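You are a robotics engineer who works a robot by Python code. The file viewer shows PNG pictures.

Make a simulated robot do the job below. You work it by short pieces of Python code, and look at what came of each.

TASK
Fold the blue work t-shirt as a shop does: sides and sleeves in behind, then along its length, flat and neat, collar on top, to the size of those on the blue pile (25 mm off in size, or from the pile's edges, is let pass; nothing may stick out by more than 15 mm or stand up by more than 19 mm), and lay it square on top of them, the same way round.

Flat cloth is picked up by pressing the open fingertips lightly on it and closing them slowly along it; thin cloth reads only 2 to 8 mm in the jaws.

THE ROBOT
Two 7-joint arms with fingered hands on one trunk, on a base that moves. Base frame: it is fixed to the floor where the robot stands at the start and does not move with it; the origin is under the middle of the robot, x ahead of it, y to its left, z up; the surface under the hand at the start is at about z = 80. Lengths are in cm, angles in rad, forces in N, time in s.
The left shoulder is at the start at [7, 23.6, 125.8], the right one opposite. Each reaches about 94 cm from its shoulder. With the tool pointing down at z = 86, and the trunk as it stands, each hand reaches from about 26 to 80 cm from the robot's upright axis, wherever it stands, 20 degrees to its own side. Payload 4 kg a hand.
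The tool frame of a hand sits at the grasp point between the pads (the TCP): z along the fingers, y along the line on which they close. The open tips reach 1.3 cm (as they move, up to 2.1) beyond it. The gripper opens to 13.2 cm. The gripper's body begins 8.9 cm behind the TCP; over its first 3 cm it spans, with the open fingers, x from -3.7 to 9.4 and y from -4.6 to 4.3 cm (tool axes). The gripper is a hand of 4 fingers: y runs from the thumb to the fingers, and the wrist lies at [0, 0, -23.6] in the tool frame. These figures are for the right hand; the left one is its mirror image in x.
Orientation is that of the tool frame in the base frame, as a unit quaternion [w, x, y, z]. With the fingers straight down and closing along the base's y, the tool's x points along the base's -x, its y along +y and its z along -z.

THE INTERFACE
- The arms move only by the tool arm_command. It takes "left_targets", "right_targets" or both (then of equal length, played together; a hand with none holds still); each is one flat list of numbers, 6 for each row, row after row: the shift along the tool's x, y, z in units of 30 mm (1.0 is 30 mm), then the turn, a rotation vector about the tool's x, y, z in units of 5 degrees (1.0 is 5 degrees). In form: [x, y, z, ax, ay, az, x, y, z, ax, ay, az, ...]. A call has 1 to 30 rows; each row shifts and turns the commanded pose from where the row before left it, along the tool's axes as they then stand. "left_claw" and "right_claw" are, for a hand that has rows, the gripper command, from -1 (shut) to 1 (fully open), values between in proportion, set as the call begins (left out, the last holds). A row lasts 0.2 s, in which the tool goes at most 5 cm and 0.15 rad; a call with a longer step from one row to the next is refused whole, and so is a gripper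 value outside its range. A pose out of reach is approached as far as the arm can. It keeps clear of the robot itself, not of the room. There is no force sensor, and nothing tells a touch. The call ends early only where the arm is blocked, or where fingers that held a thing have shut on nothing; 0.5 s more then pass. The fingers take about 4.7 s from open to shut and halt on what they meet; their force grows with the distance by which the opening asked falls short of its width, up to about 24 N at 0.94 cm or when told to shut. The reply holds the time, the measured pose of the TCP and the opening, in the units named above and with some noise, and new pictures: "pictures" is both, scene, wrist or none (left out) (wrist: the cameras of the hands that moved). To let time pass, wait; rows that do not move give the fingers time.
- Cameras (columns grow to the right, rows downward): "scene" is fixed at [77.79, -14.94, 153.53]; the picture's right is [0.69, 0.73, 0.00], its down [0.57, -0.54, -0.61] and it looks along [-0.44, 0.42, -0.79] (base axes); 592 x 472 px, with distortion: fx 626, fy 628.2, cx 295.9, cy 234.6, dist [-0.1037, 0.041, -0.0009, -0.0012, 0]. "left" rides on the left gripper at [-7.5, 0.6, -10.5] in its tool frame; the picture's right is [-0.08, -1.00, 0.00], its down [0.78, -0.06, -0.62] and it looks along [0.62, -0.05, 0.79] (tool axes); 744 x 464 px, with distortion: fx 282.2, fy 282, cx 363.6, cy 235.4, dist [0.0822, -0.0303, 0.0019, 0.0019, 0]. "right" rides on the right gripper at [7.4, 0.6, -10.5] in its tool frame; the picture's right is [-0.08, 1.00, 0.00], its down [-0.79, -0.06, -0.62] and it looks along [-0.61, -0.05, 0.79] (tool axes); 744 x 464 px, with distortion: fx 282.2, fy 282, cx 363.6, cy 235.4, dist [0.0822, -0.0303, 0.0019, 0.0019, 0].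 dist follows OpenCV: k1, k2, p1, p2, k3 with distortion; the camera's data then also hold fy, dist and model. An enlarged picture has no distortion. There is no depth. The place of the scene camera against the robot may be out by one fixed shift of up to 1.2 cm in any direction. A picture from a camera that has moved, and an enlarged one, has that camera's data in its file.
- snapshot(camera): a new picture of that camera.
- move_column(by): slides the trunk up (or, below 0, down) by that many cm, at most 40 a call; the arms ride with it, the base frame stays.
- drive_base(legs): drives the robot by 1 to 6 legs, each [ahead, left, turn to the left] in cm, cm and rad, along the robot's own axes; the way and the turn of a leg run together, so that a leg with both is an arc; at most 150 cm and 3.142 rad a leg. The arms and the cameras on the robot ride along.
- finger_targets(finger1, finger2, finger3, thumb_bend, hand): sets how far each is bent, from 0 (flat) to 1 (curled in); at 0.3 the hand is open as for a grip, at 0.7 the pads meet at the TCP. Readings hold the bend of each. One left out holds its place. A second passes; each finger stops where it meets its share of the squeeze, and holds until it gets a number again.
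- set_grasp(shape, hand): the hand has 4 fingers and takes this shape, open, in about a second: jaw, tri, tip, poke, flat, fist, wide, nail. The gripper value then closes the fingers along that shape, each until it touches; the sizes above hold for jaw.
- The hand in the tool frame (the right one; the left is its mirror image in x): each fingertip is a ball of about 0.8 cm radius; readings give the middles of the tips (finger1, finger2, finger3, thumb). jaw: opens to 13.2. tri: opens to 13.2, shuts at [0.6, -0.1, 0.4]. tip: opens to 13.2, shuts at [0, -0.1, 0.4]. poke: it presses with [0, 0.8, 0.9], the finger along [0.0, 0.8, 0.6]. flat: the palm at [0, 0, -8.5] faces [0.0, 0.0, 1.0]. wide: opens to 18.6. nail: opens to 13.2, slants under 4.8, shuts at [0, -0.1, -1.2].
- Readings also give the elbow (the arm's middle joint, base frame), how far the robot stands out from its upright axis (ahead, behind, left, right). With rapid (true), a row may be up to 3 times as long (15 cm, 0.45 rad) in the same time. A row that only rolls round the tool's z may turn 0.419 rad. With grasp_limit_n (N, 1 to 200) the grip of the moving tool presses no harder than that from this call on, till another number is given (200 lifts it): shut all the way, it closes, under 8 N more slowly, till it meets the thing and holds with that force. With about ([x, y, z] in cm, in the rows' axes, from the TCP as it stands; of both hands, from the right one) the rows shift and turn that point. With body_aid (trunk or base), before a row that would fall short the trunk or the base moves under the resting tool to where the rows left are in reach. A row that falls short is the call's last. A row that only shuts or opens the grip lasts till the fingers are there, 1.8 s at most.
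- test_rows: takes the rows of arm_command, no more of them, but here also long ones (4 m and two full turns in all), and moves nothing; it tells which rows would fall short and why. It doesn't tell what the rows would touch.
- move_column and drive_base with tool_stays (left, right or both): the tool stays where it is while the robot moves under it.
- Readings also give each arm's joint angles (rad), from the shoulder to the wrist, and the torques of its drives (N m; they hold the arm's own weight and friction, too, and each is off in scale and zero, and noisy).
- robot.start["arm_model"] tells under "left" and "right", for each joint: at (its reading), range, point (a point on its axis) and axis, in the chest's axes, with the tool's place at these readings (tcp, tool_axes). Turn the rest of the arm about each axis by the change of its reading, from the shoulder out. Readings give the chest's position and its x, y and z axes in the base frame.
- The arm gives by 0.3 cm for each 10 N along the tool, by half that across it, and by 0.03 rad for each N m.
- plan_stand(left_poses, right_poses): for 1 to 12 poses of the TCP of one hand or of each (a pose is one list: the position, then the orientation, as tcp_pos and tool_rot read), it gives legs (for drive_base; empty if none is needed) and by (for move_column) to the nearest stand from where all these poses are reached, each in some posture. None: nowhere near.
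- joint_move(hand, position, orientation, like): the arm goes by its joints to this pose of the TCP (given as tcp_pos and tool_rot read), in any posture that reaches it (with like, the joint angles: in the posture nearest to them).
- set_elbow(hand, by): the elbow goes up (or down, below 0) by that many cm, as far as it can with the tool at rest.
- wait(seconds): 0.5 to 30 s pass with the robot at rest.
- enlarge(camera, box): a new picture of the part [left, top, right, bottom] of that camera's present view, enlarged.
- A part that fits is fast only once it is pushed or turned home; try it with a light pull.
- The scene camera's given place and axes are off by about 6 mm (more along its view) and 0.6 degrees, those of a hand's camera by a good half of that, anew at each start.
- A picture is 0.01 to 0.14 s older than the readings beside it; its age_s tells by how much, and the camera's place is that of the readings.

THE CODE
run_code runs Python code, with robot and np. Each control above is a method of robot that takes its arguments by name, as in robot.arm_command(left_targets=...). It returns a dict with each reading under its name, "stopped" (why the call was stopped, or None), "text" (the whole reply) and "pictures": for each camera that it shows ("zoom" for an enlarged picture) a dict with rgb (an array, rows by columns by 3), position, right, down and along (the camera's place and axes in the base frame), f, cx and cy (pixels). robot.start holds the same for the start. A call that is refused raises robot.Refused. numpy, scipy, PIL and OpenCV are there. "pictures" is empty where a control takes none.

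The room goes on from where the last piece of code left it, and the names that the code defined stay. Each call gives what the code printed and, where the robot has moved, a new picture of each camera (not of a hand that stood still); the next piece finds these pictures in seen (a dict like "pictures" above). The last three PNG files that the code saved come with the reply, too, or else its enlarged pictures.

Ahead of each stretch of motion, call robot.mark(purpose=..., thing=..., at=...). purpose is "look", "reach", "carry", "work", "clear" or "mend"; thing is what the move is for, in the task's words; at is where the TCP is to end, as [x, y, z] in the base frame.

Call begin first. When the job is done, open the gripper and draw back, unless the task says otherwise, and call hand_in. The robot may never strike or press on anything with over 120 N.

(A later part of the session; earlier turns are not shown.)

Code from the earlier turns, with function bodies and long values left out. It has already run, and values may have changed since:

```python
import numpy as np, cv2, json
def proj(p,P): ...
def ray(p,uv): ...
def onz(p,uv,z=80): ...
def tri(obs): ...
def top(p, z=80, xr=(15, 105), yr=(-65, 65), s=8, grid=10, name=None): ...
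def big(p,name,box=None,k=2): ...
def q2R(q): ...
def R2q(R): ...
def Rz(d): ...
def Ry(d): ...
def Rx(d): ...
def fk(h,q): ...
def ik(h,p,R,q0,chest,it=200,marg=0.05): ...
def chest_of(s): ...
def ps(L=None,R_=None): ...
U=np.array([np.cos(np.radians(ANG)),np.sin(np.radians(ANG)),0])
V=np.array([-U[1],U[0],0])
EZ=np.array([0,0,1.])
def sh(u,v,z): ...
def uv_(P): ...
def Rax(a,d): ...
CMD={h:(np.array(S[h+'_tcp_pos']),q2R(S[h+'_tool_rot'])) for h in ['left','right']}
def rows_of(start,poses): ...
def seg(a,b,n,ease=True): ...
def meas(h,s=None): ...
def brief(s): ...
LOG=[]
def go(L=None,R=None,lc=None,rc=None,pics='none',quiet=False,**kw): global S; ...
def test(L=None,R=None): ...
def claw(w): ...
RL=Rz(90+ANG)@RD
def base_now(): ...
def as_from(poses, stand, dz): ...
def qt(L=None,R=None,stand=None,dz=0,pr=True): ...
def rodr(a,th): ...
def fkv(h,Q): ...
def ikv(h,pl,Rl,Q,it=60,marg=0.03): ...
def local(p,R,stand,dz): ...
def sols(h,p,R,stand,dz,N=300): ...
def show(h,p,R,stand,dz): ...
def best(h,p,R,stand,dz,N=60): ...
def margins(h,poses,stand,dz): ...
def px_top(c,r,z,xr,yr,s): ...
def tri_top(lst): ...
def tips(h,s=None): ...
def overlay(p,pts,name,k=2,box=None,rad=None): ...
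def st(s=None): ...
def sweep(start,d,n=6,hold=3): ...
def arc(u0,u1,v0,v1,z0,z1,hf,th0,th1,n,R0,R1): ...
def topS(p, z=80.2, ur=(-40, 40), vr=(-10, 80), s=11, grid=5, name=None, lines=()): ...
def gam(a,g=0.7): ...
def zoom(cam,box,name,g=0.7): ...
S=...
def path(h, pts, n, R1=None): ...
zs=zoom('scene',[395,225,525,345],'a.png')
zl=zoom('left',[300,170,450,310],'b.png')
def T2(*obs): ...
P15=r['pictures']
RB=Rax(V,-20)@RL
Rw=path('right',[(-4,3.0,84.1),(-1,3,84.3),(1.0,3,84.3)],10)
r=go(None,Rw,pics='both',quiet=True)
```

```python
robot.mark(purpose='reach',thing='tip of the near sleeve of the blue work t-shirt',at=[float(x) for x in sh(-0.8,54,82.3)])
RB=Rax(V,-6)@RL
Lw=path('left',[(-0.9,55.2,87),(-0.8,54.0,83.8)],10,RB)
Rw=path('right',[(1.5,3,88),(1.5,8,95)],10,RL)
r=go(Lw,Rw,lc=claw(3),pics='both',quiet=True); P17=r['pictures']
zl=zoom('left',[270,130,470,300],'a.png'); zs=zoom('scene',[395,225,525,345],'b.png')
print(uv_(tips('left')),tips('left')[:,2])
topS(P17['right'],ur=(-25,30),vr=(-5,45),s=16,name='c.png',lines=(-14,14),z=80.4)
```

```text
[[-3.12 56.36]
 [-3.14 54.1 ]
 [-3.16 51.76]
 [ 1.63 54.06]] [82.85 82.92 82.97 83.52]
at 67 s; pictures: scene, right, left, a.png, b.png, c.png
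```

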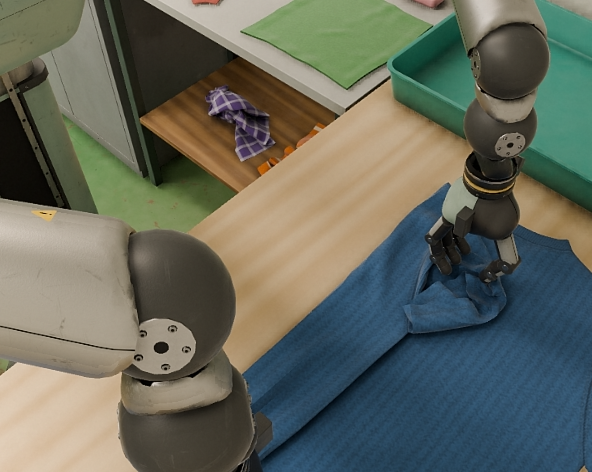

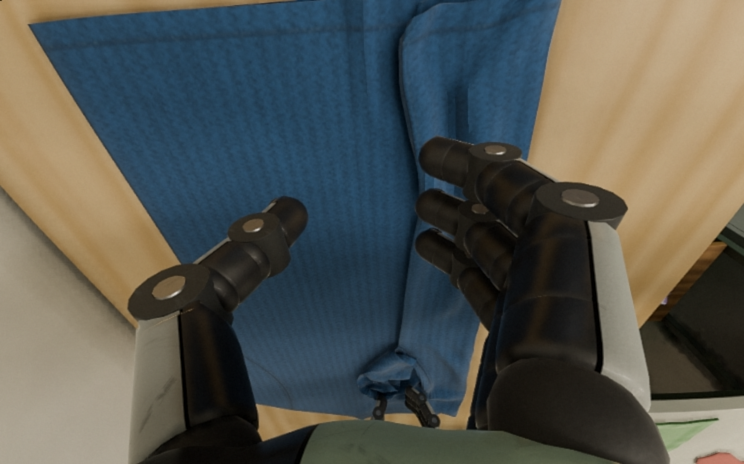

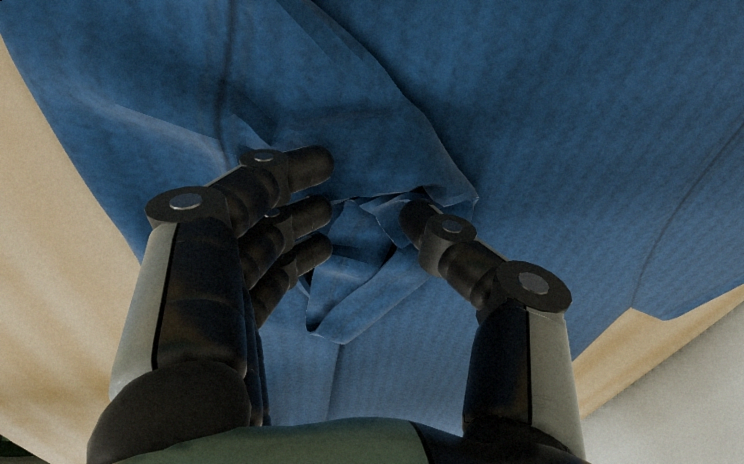

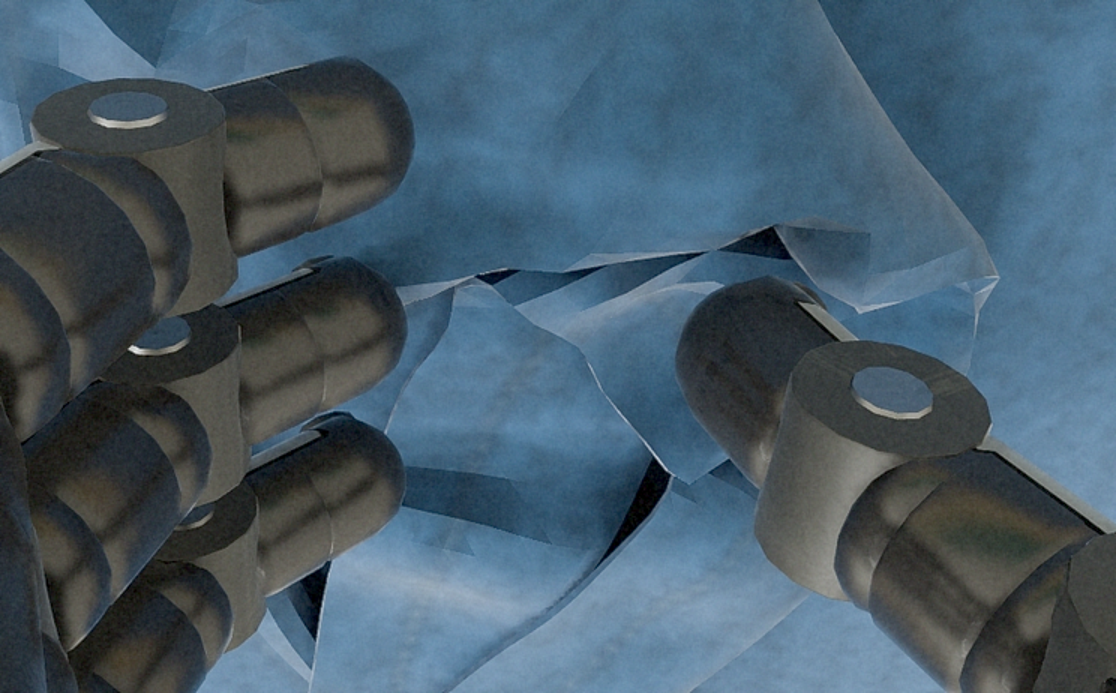

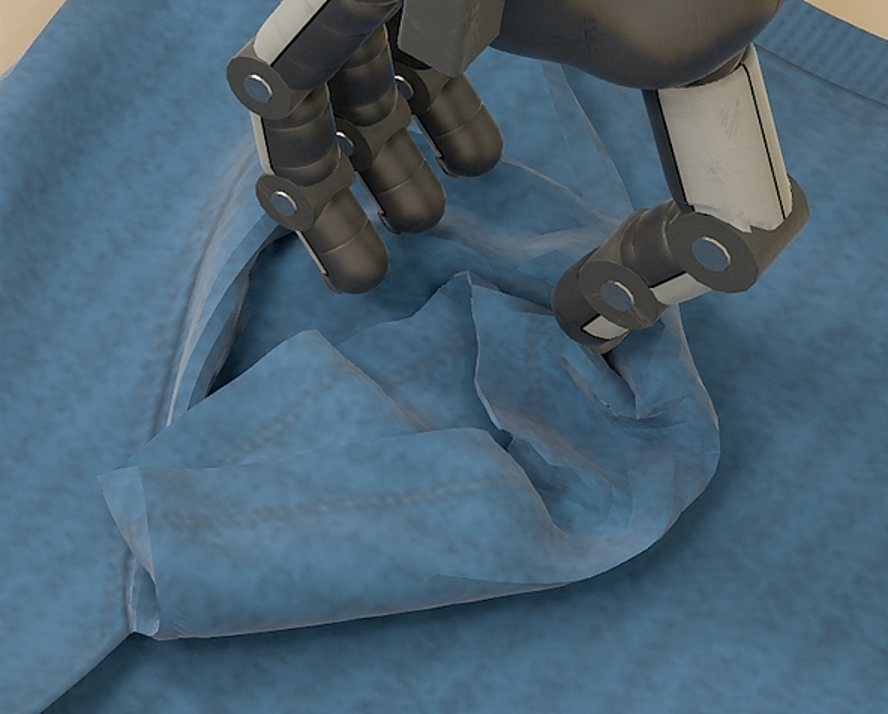

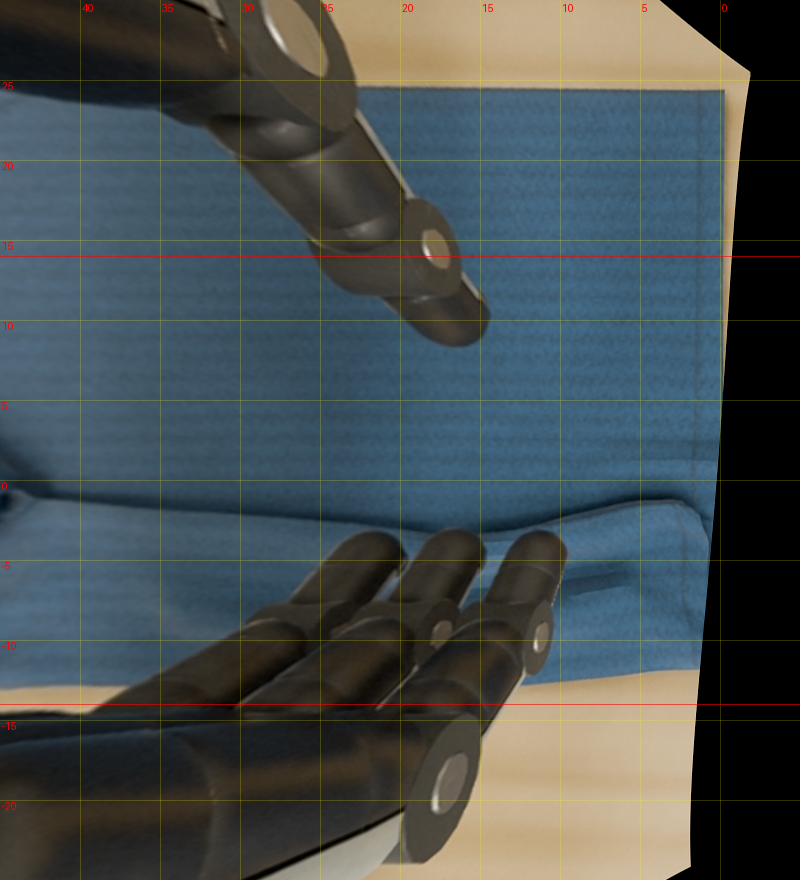

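```python
r=go(seg(CMD['left'],(sh(-0.9,53.8,82.35),RB),4),None,pics='both',quiet=True)
zl=zoom('left',[270,130,470,300],'a.png')
r=go(sweep(CMD['left'],U*1.3,n=5,hold=1),None,lc=claw(0.25),pics='both',quiet=True); st()
zl=zoom('left',[270,130,470,300],'b.png'); zs=zoom('scene',[395,225,525,345],'c.png')
```

```text
left cmd z 82.35 z 82.26 tips z [81.6  81.49 81.63 81.91] ft [ 0.36  0.62  0.92  0.68  0.37  0.6  -0.99  0.45] w 0.0 tq [27.55, -1.28, 6.17, -0.54, 0.16, -0.02, 0.04]
right cmd z 95.00 z 95.05 tips z [94.58 94.48 94.47 94.82] ft [ 3.34  0.46  3.13  0.56  3.3   0.57 -3.39  0.24] w 5.0 tq [23.3, -1.17, 7.1, -1.87, 0.02, -0.05, 0.0]
at 71 s; pictures: scene, left, a.png, b.png, c.png
```

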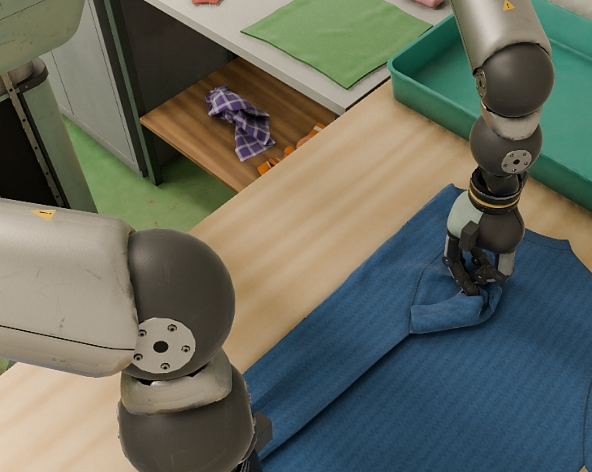

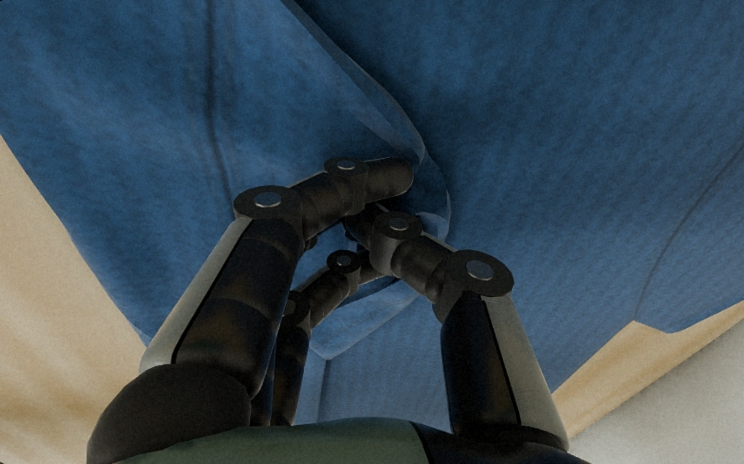

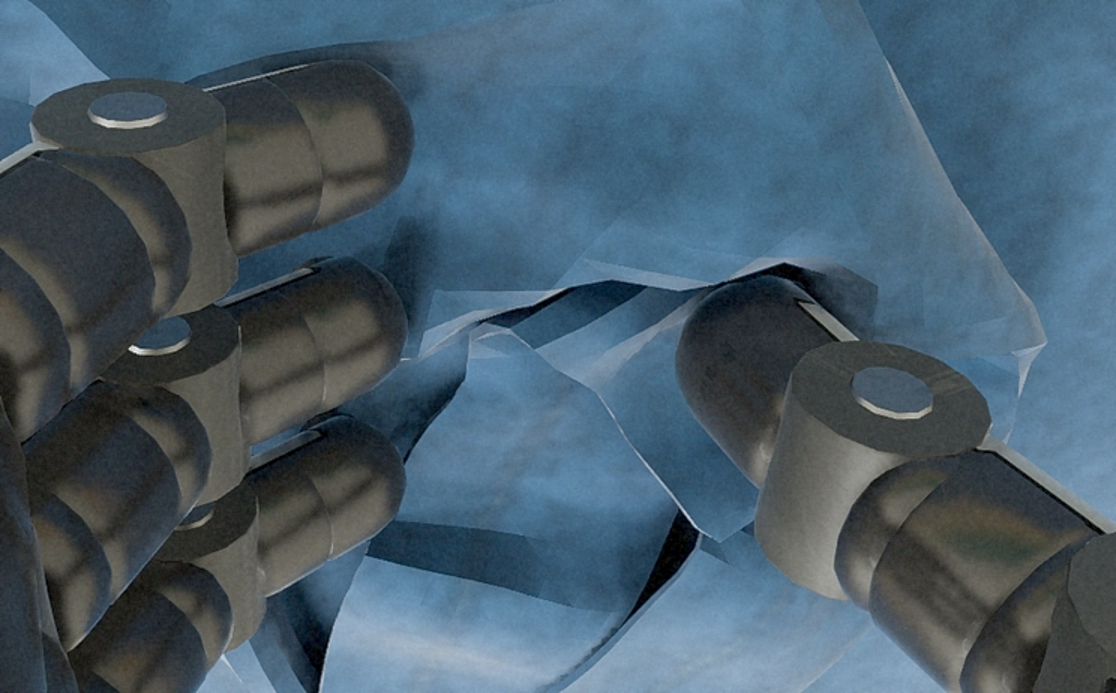

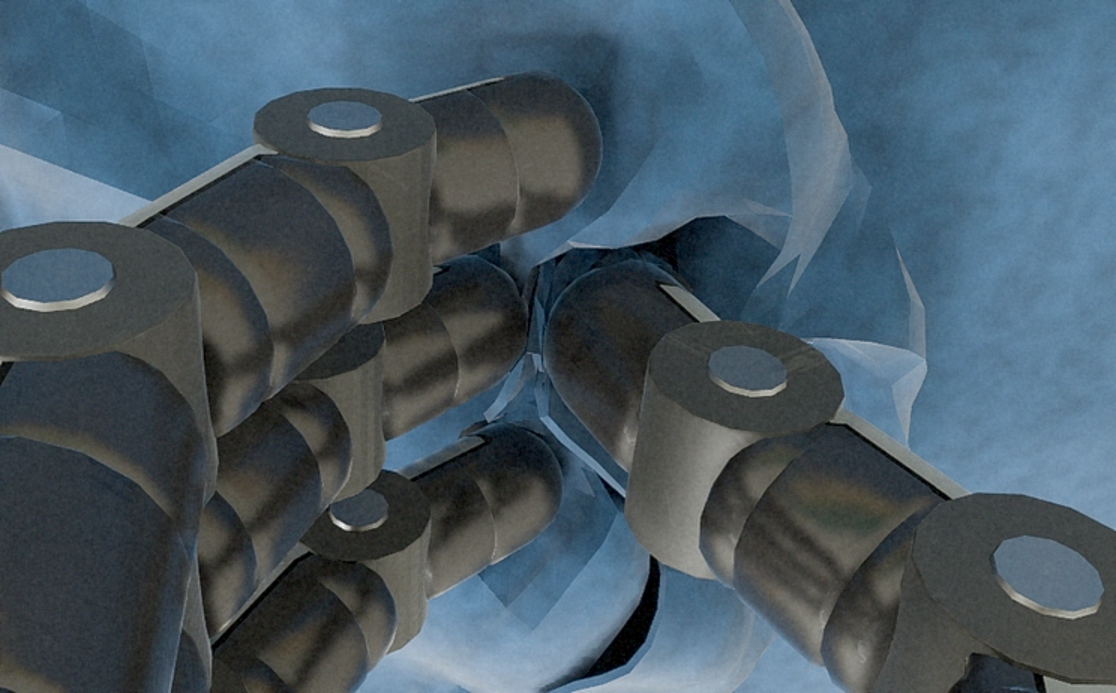

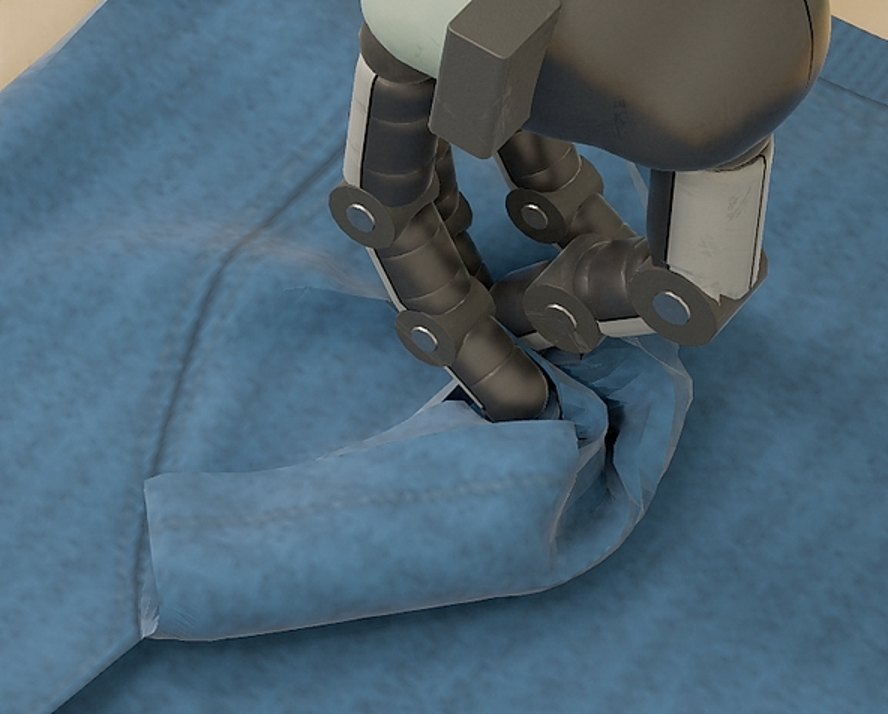

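```python
def pinch(h,outer=0.66):
    global S
    r=robot.finger_targets(finger1=outer,finger2=0.8,finger3=outer,thumb_bend=0.73,hand=h); S=r; LOG.append(r)
    print(h,r[h+'_bend'],r[h+'_fingertips'])
pinch('left')
robot.mark(purpose='work',thing='lay the near sleeve of the blue work t-shirt flat',at=[float(x) for x in sh(10,53,83)])
Lw=path('left',[(0.8,53.8,84.5),(2.5,53.6,87)],7,RL)
r=go(Lw,None,pics='both',quiet=True)
zl=zoom('left',[230,90,510,330],'a.png'); zs=zoom('scene',[380,190,550,345],'b.png')
```

```text
left [0.66, 0.67, 0.67, 0.72] [[-2.34, 1.41, 0.54], [0.01, 1.12, 0.73], [2.3, 1.31, 0.57], [0.09, -0.63, 0.17]]
at 74 s; pictures: scene, left, a.png, b.png
```

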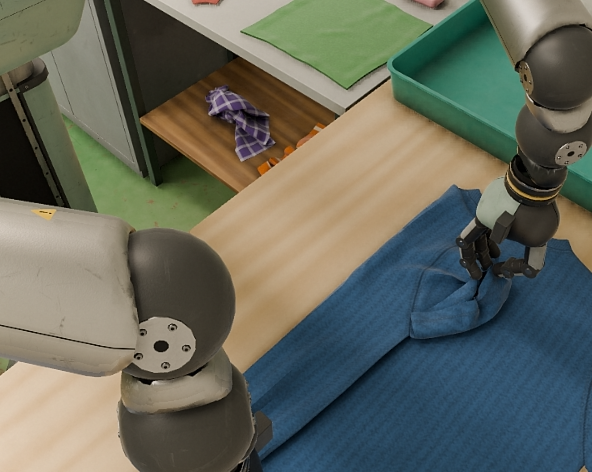

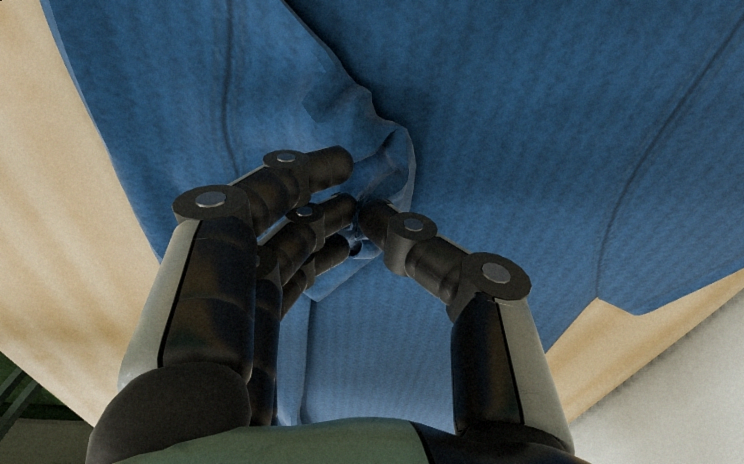

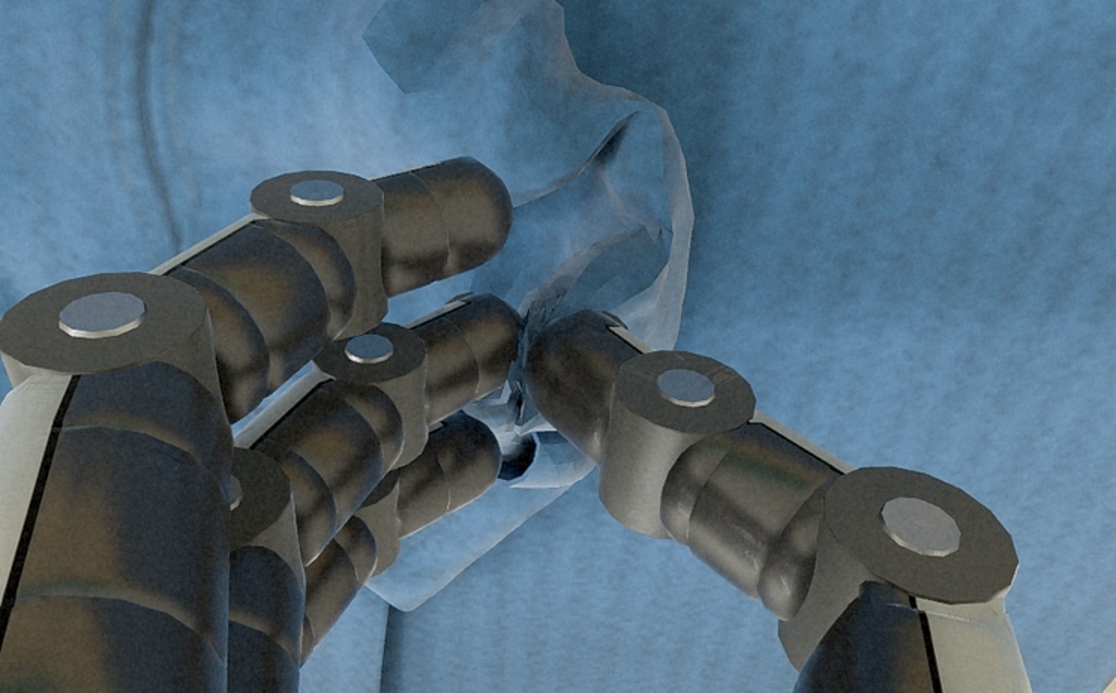

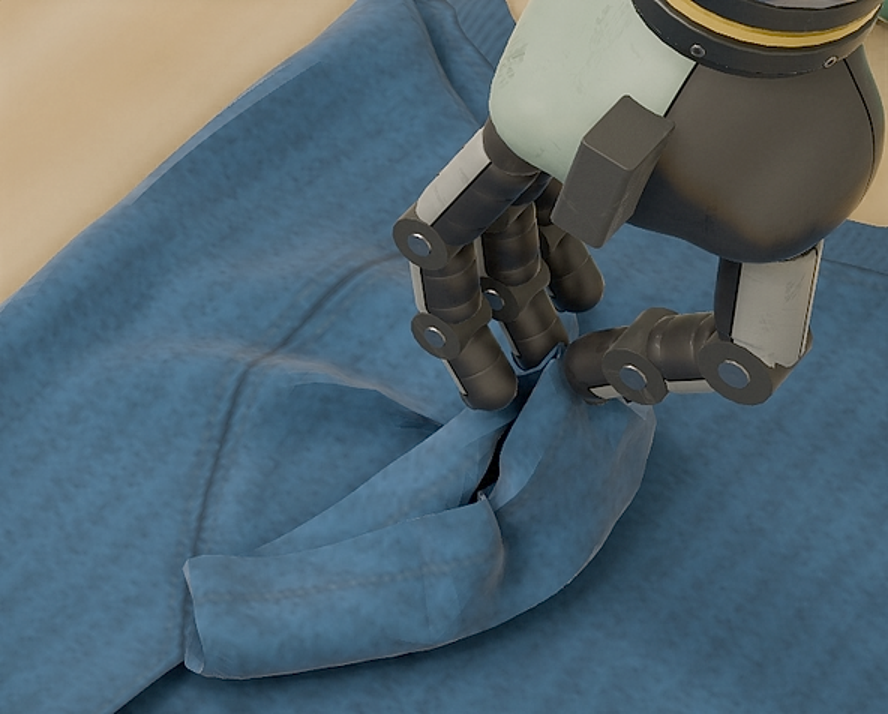

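```python
P18=r['pictures']
topS(P18['scene'],ur=(-25,25),vr=(10,80),s=14,name='a.png',lines=(-14,14),z=80.5)
topS(P18['left'],ur=(-25,35),vr=(10,70),s=14,name='b.png',lines=(-14,14),z=80.5)
```

```text
at 74 s; pictures: a.png, b.png
```

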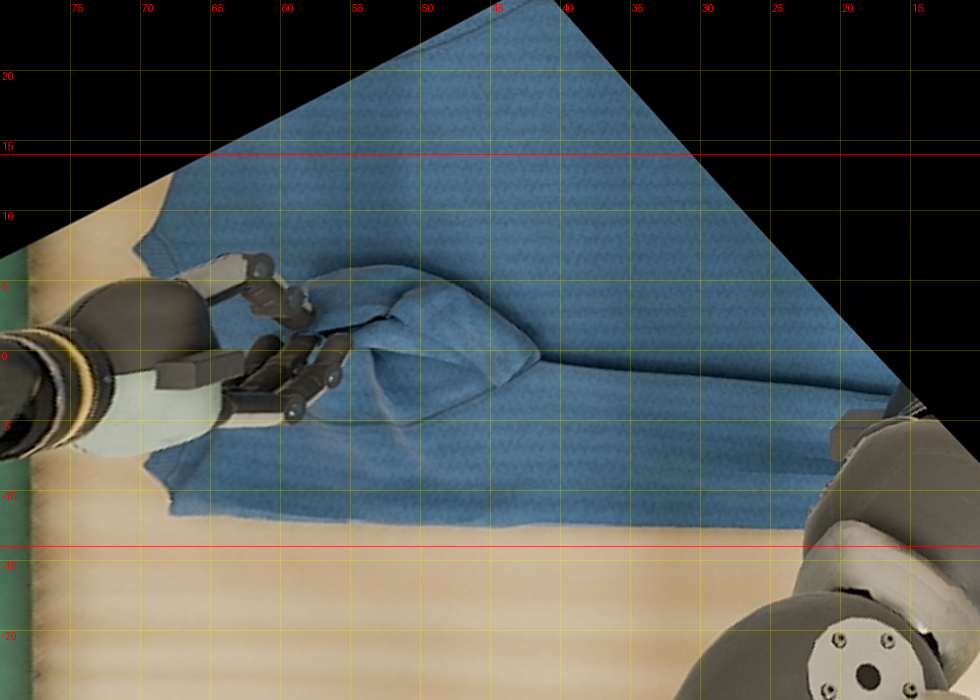

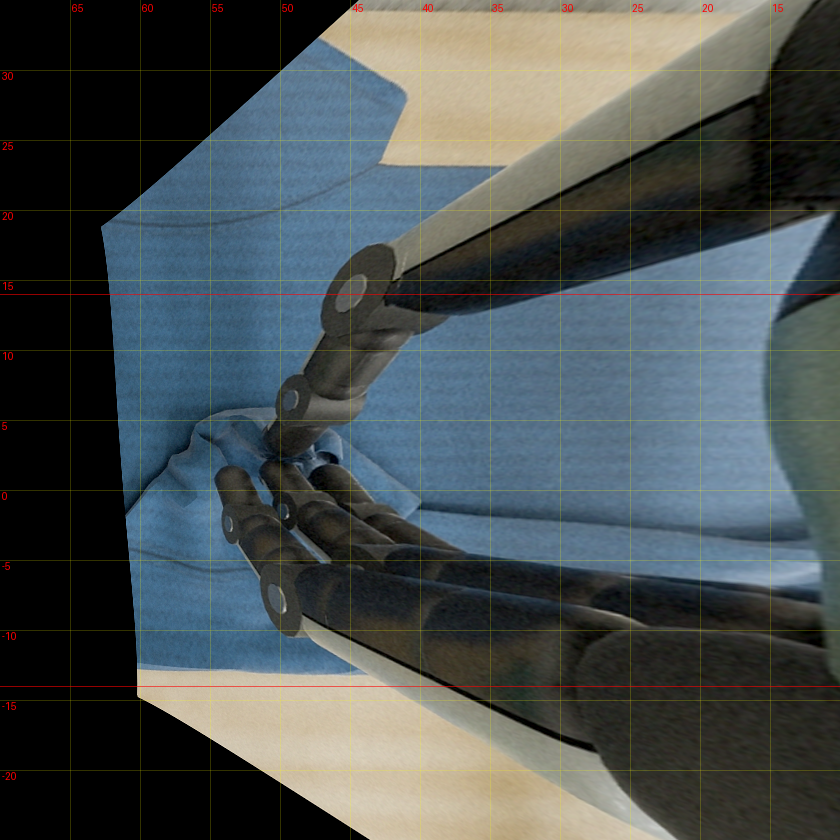

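```python
Lw=path('left',[(5.5,53.6,88.5),(9.5,53.4,87),(12.2,53.2,83.3)],11,Rax(V,-3)@RL)
if 'every row' in qt(Lw,None):
    r=go(Lw,None,pics='both'); P19=r['pictures']
    zs=zoom('scene',[380,170,592,370],'b.png')
    topS(P19['scene'],ur=(-25,25),vr=(10,80),s=14,name='a.png',lines=(-14,14),z=80.5)
```

```text
(np.float64(-0.03), np.float64(-0.14), np.float64(-0.057295779513082325)) 0 every row is in reach
t 77.5 stopped None base [-0.03, -0.14, -0.001] chest z 125.77
  left [71.34 35.79 83.28] err [-0.08  0.08 -0.02] rot err [ 0.1  0.2 -0.1] w 1.64 bend [0.66, 0.67, 0.66, 0.71]
     q [1.515, 0.295, -2.278, 0.482, -1.072, 0.572, -1.141] tq [34.62, -1.33, 1.53, -5.77, 0.04, 0.05, 0.05] elb [40.81, 31.41, 121.89]
  right [ 63.43 -10.11  95.05] err [ 0.09 -0.08  0.05] rot err [ 0.  -0.2  0.1] w 5.0 bend [0.55, 0.55, 0.55, 0.55]
     q [1.845, 0.195, -2.087, 1.218, -1.22, 0.401, -0.606] tq [23.24, -1.18, 7.32, -1.7, 0.01, -0.05, 0.03] elb [40.68, -27.62, 133.69]
at 78 s; pictures: scene, left, b.png, a.png
```

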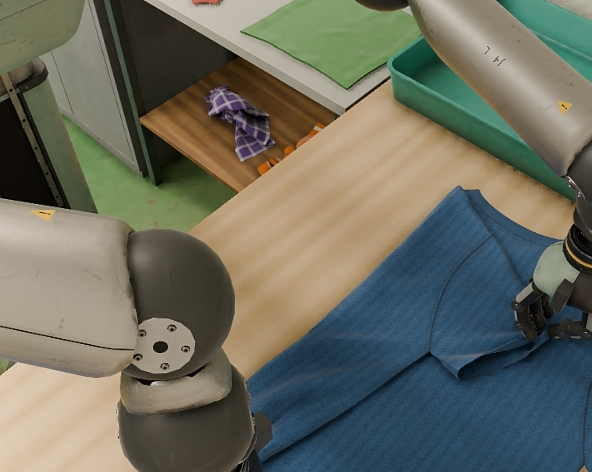

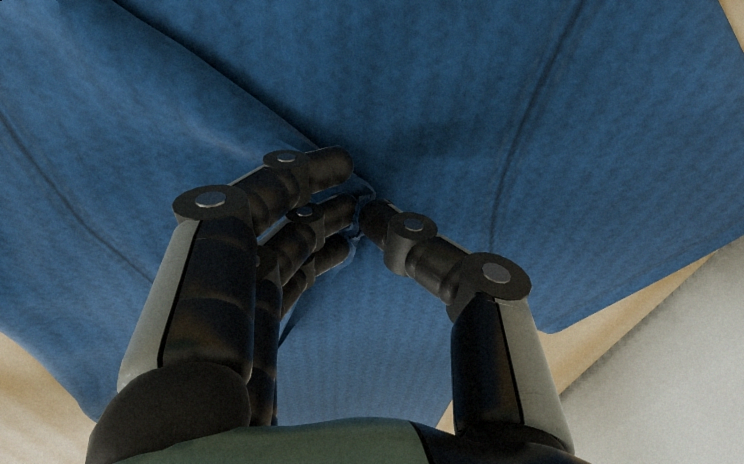

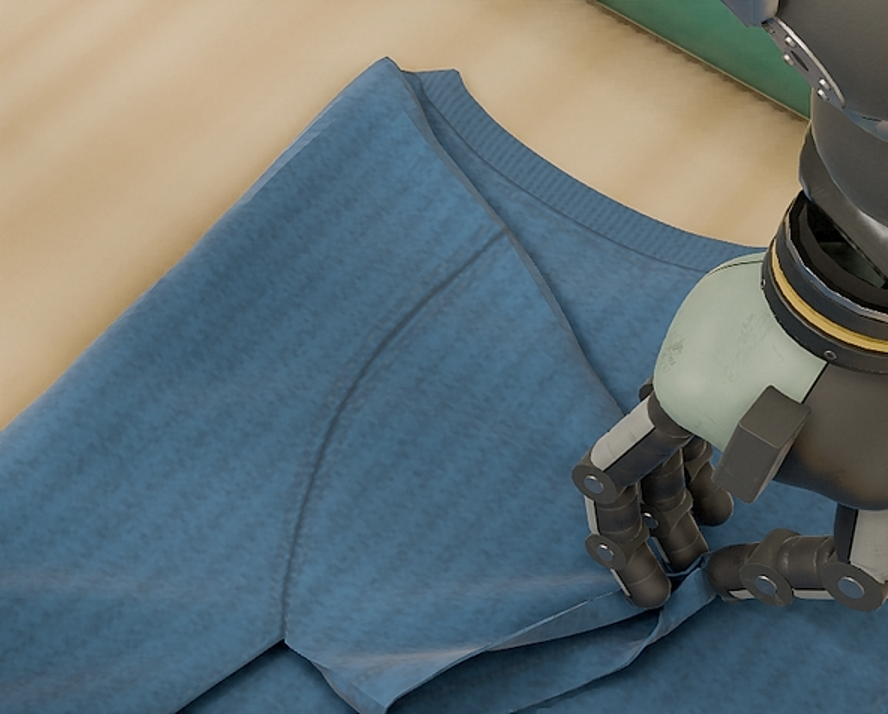

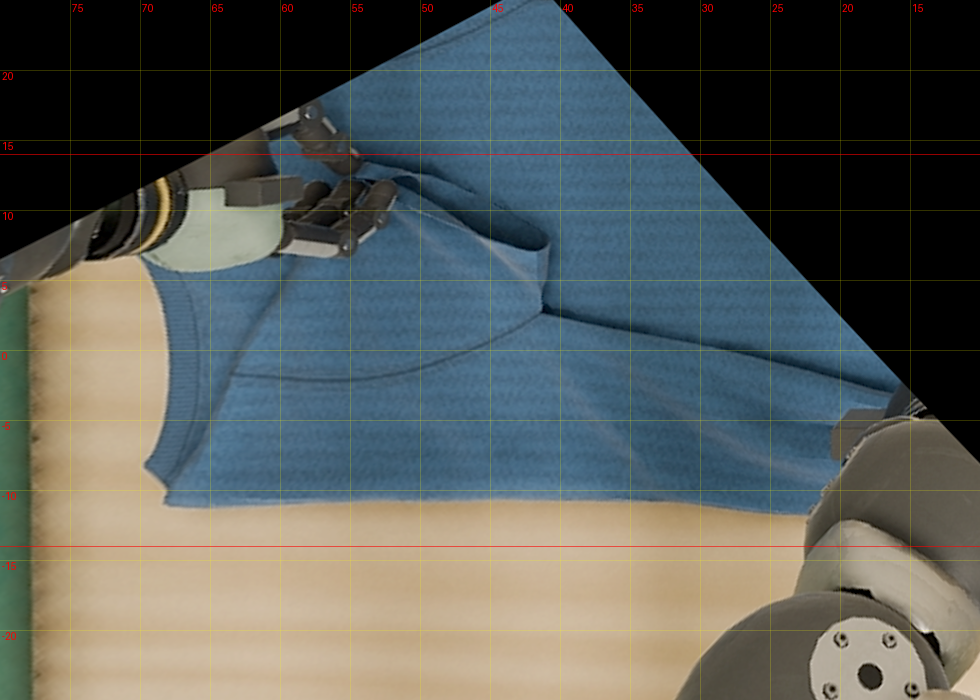

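```python
robot.mark(purpose='mend',thing='near side fold of the blue work t-shirt, 3 cm too far in',at=[float(x) for x in sh(-3,25,81.5)])
RT2=Rax(V,2.5)@RL
Lw=path('left',[(10.3,53.2,84.5)],12,RL)
Rw=path('right',[(-2,21,88),(-2.9,25,82.6)],12,RT2)
if 'every row' in qt(Lw,Rw):
    r=go(Lw,Rw,pics='wrist',quiet=True)
    r=go(None,seg(CMD['right'],(sh(-2.9,25,81.3),RT2),4),pics='both'); st(); P20=r['pictures']
    topS(P20['right'],ur=(-22,12),vr=(12,60),s=18,name='a.png',lines=(-14,14),z=80.5)
```

```text
(np.float64(-0.03), np.float64(-0.14), np.float64(-0.057295779513082325)) 0 every row is in reach
t 81.6 stopped None base [-0.03, -0.14, -0.001] chest z 125.8
  left [69.34 35.64 84.49] err [-0.18  0.04 -0.01] rot err [-0.1 -0.1  0.2] w 1.64 bend [0.66, 0.67, 0.66, 0.71]
     q [1.557, 0.344, -2.231, 0.583, -1.145, 0.531, -1.147] tq [33.74, -1.22, 1.79, -4.82, -0.07, 0.12, -0.01] elb [40.52, 32.9, 123.39]
  right [58.17  6.67 81.85] err [ 0.2  -0.02  0.55] rot err [ 0.  -0.6  0. ] w 5.02 bend [0.55, 0.55, 0.55, 0.55]
     q [1.55, -0.23, -2.121, 0.86, -1.14, 0.354, -0.461] tq [16.18, -2.36, 4.08, 0.09, 0.26, -0.01, 0.03] elb [40.19, -13.0, 123.5]
left cmd z 84.50 z 84.49 tips z [83.95 83.76 84.01 84.32] ft [ 1.47  0.53  1.12  0.73  1.41  0.48 -0.63  0.17] w 1.64 tq [33.74, -1.22, 1.79, -4.82, -0.07, 0.12, -0.01]
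right cmd z 81.30 z 81.85 tips z [81.5  81.36 81.39 81.5 ] ft [ 3.34  0.46  3.35  0.6   3.3   0.57 -3.39  0.24] w 5.02 tq [16.18, -2.36, 4.08, 0.09, 0.26, -0.01, 0.03]
at 82 s; pictures: scene, right, left, a.png
```

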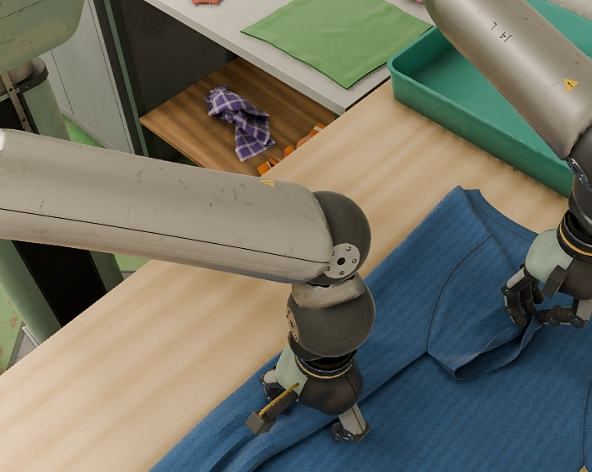

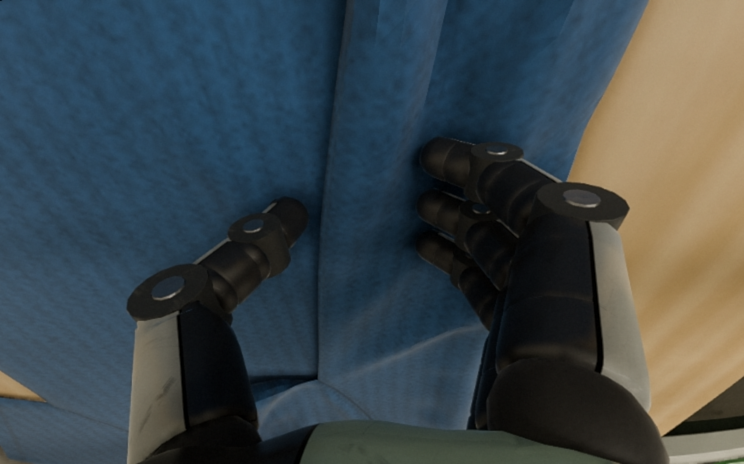

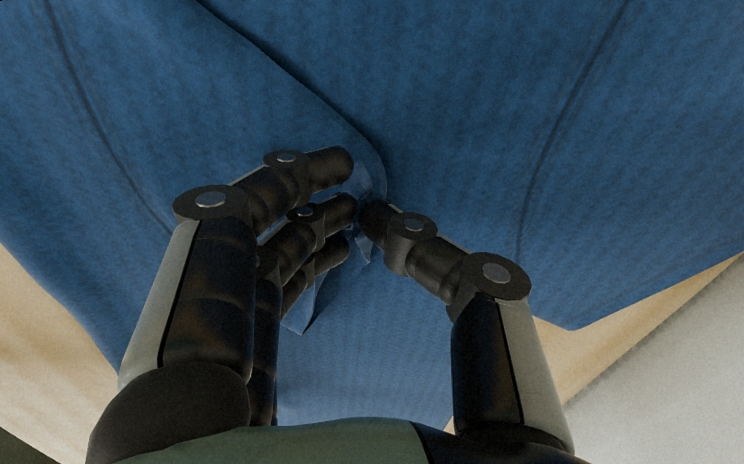

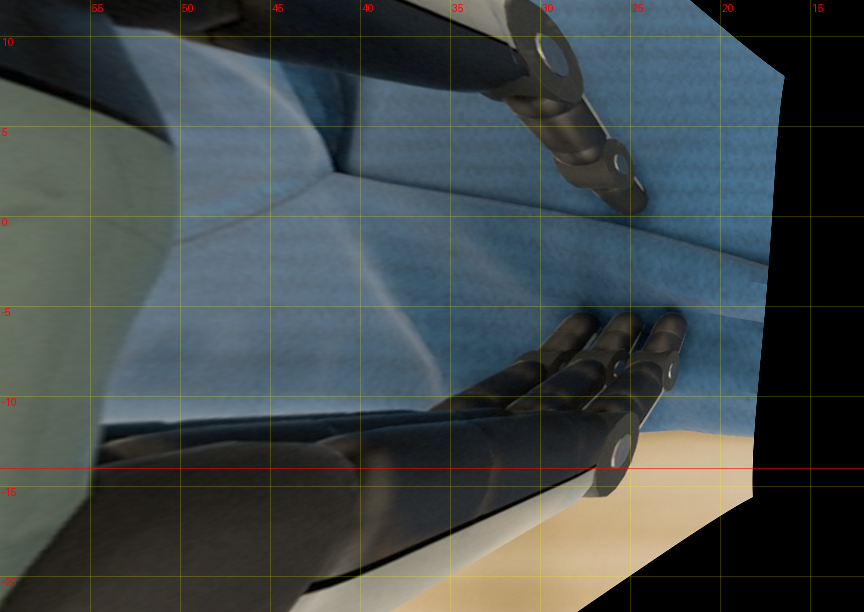

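```python
r=go(None,sweep(CMD['right'],-U*2.4,n=9,hold=0),rc=claw(9.8),pics='both'); st(); P21=r['pictures']
topS(P21['right'],ur=(-22,12),vr=(12,60),s=18,name='a.png',lines=(-14,14),z=80.5)
topS(P21['scene'],ur=(-25,25),vr=(0,80),s=13,name='b.png',lines=(-14,14),z=80.5)
```

```text
t 83.9 stopped None base [-0.03, -0.14, -0.001] chest z 125.77
  left [69.34 35.66 84.49] err [-0.18  0.06 -0.01] rot err [-0.1 -0.1  0.2] w 1.64 bend [0.66, 0.67, 0.66, 0.71]
     q [1.557, 0.344, -2.229, 0.585, -1.147, 0.529, -1.147] tq [35.22, -0.25, 2.28, -4.29, -0.25, 0.02, 0.0] elb [40.52, 32.9, 123.39]
  right [55.75  6.59 81.81] err [0.18 0.04 0.51] rot err [ 0.2 -0.5  0.1] w 6.95 bend [0.45, 0.45, 0.45, 0.54]
     q [1.562, -0.168, -2.066, 1.023, -1.147, 0.271, -0.387] tq [16.66, -1.01, 4.58, 0.0, 0.23, -0.26, 0.07] elb [40.8, -15.1, 124.0]
left cmd z 84.50 z 84.49 tips z [83.95 83.76 84.01 84.32] ft [ 1.47  0.53  1.12  0.73  1.41  0.48 -0.63  0.17] w 1.64 tq [35.22, -0.25, 2.28, -4.29, -0.25, 0.02, 0.0]
right cmd z 81.30 z 81.81 tips z [81.37 81.37 81.39 81.43] ft [ 4.94  0.61  4.92  0.61  4.96  0.6  -3.46  0.26] w 6.95 tq [16.66, -1.01, 4.58, 0.0, 0.23, -0.26, 0.07]
at 84 s; pictures: scene, right, a.png, b.png
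```

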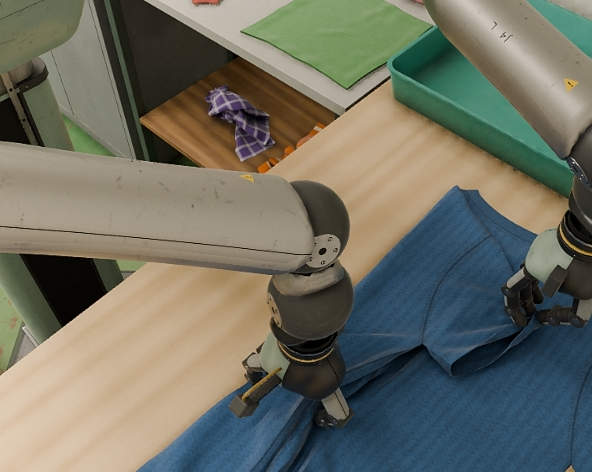

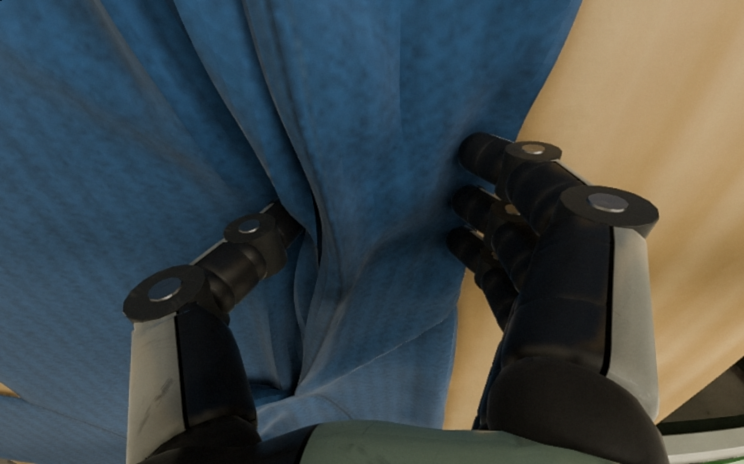

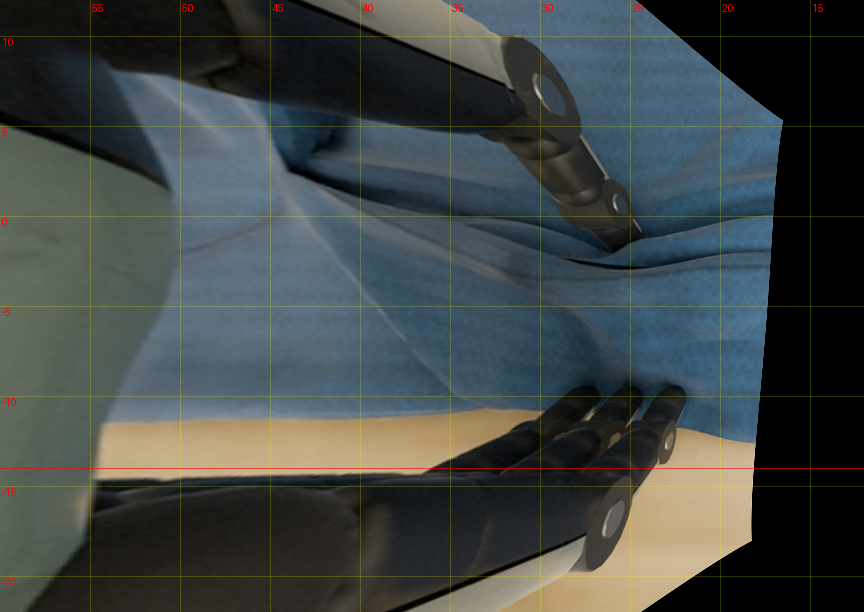

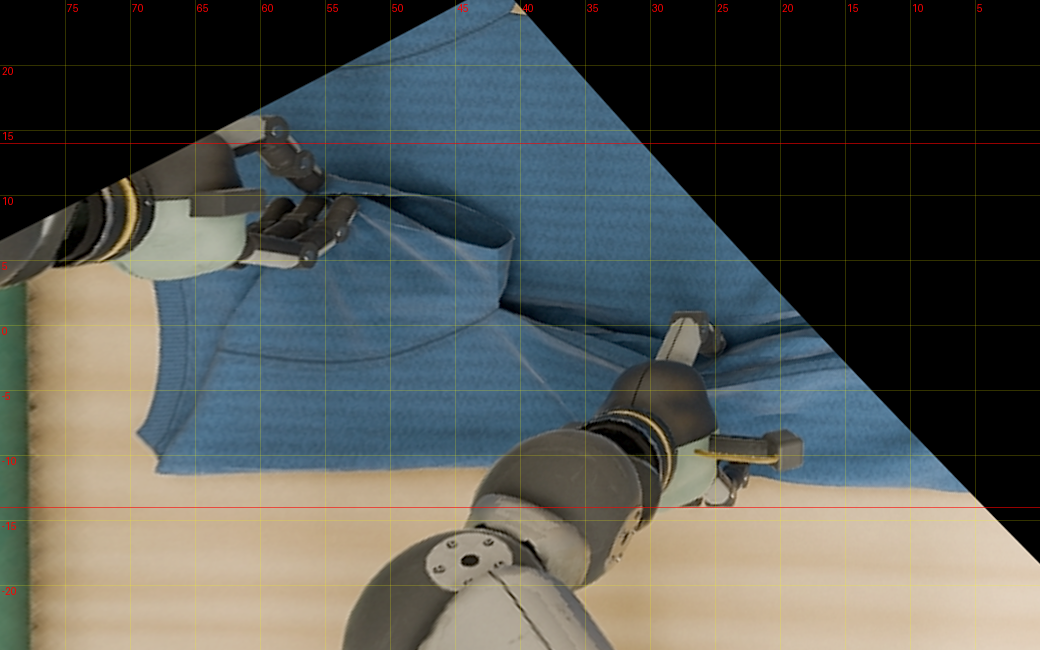

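```python
def about(pose,pt,Rrot):
    p,R=pose; pt=np.asarray(pt); return (pt+Rrot@(p-pt),Rrot@R)
th=tips('right')[3]+np.array([0,0,-0.5])
p1=about(CMD['right'],th,Rax(V,5)); p1=(p1[0]+EZ*0.25,p1[1])
Rw=seg(CMD['right'],p1,2); Rw+=seg(p1,(p1[0]+U*2.7,p1[1]),7)
r=go(None,Rw,rc=claw(5.1),pics='both'); st(); P22=r['pictures']
topS(P22['right'],ur=(-22,12),vr=(12,60),s=18,name='a.png',lines=(-14,14),z=80.5)
topS(P22['scene'],ur=(-25,25),vr=(0,80),s=13,name='b.png',lines=(-14,14),z=80.5)
```

```text
t 86.5 stopped None base [-0.03, -0.14, -0.001] chest z 125.76
  left [69.39 35.66 84.47] err [-0.13  0.06 -0.03] rot err [-0.1 -0.1  0.2] w 1.64 bend [0.66, 0.67, 0.66, 0.71]
     q [1.559, 0.346, -2.229, 0.586, -1.147, 0.527, -1.147] tq [34.39, -1.59, 2.24, -4.69, -0.16, 0.0, 0.03] elb [40.49, 33.01, 123.5]
  right [58.52  6.74 81.93] err [0.21 0.03 0.06] rot err [-0.   0.2  0.1] w 2.88 bend [0.59, 0.59, 0.59, 0.64]
     q [1.506, -0.374, -2.286, 0.559, -1.185, 0.642, -0.592] tq [21.98, -2.58, 3.27, -2.63, 0.11, -0.17, 0.03] elb [38.31, -8.61, 121.69]
left cmd z 84.50 z 84.47 tips z [83.93 83.74 83.99 84.3 ] ft [ 1.47  0.53  1.12  0.73  1.41  0.48 -0.63  0.17] w 1.64 tq [34.39, -1.59, 2.24, -4.69, -0.16, 0.0, 0.03]
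right cmd z 81.87 z 81.93 tips z [81.79 81.78 81.68 81.45] ft [ 2.64  0.5   2.62  0.51  2.6   0.6  -1.89  0.23] w 2.88 tq [21.98, -2.58, 3.27, -2.63, 0.11, -0.17, 0.03]
at 87 s; pictures: scene, right, a.png, b.png
```

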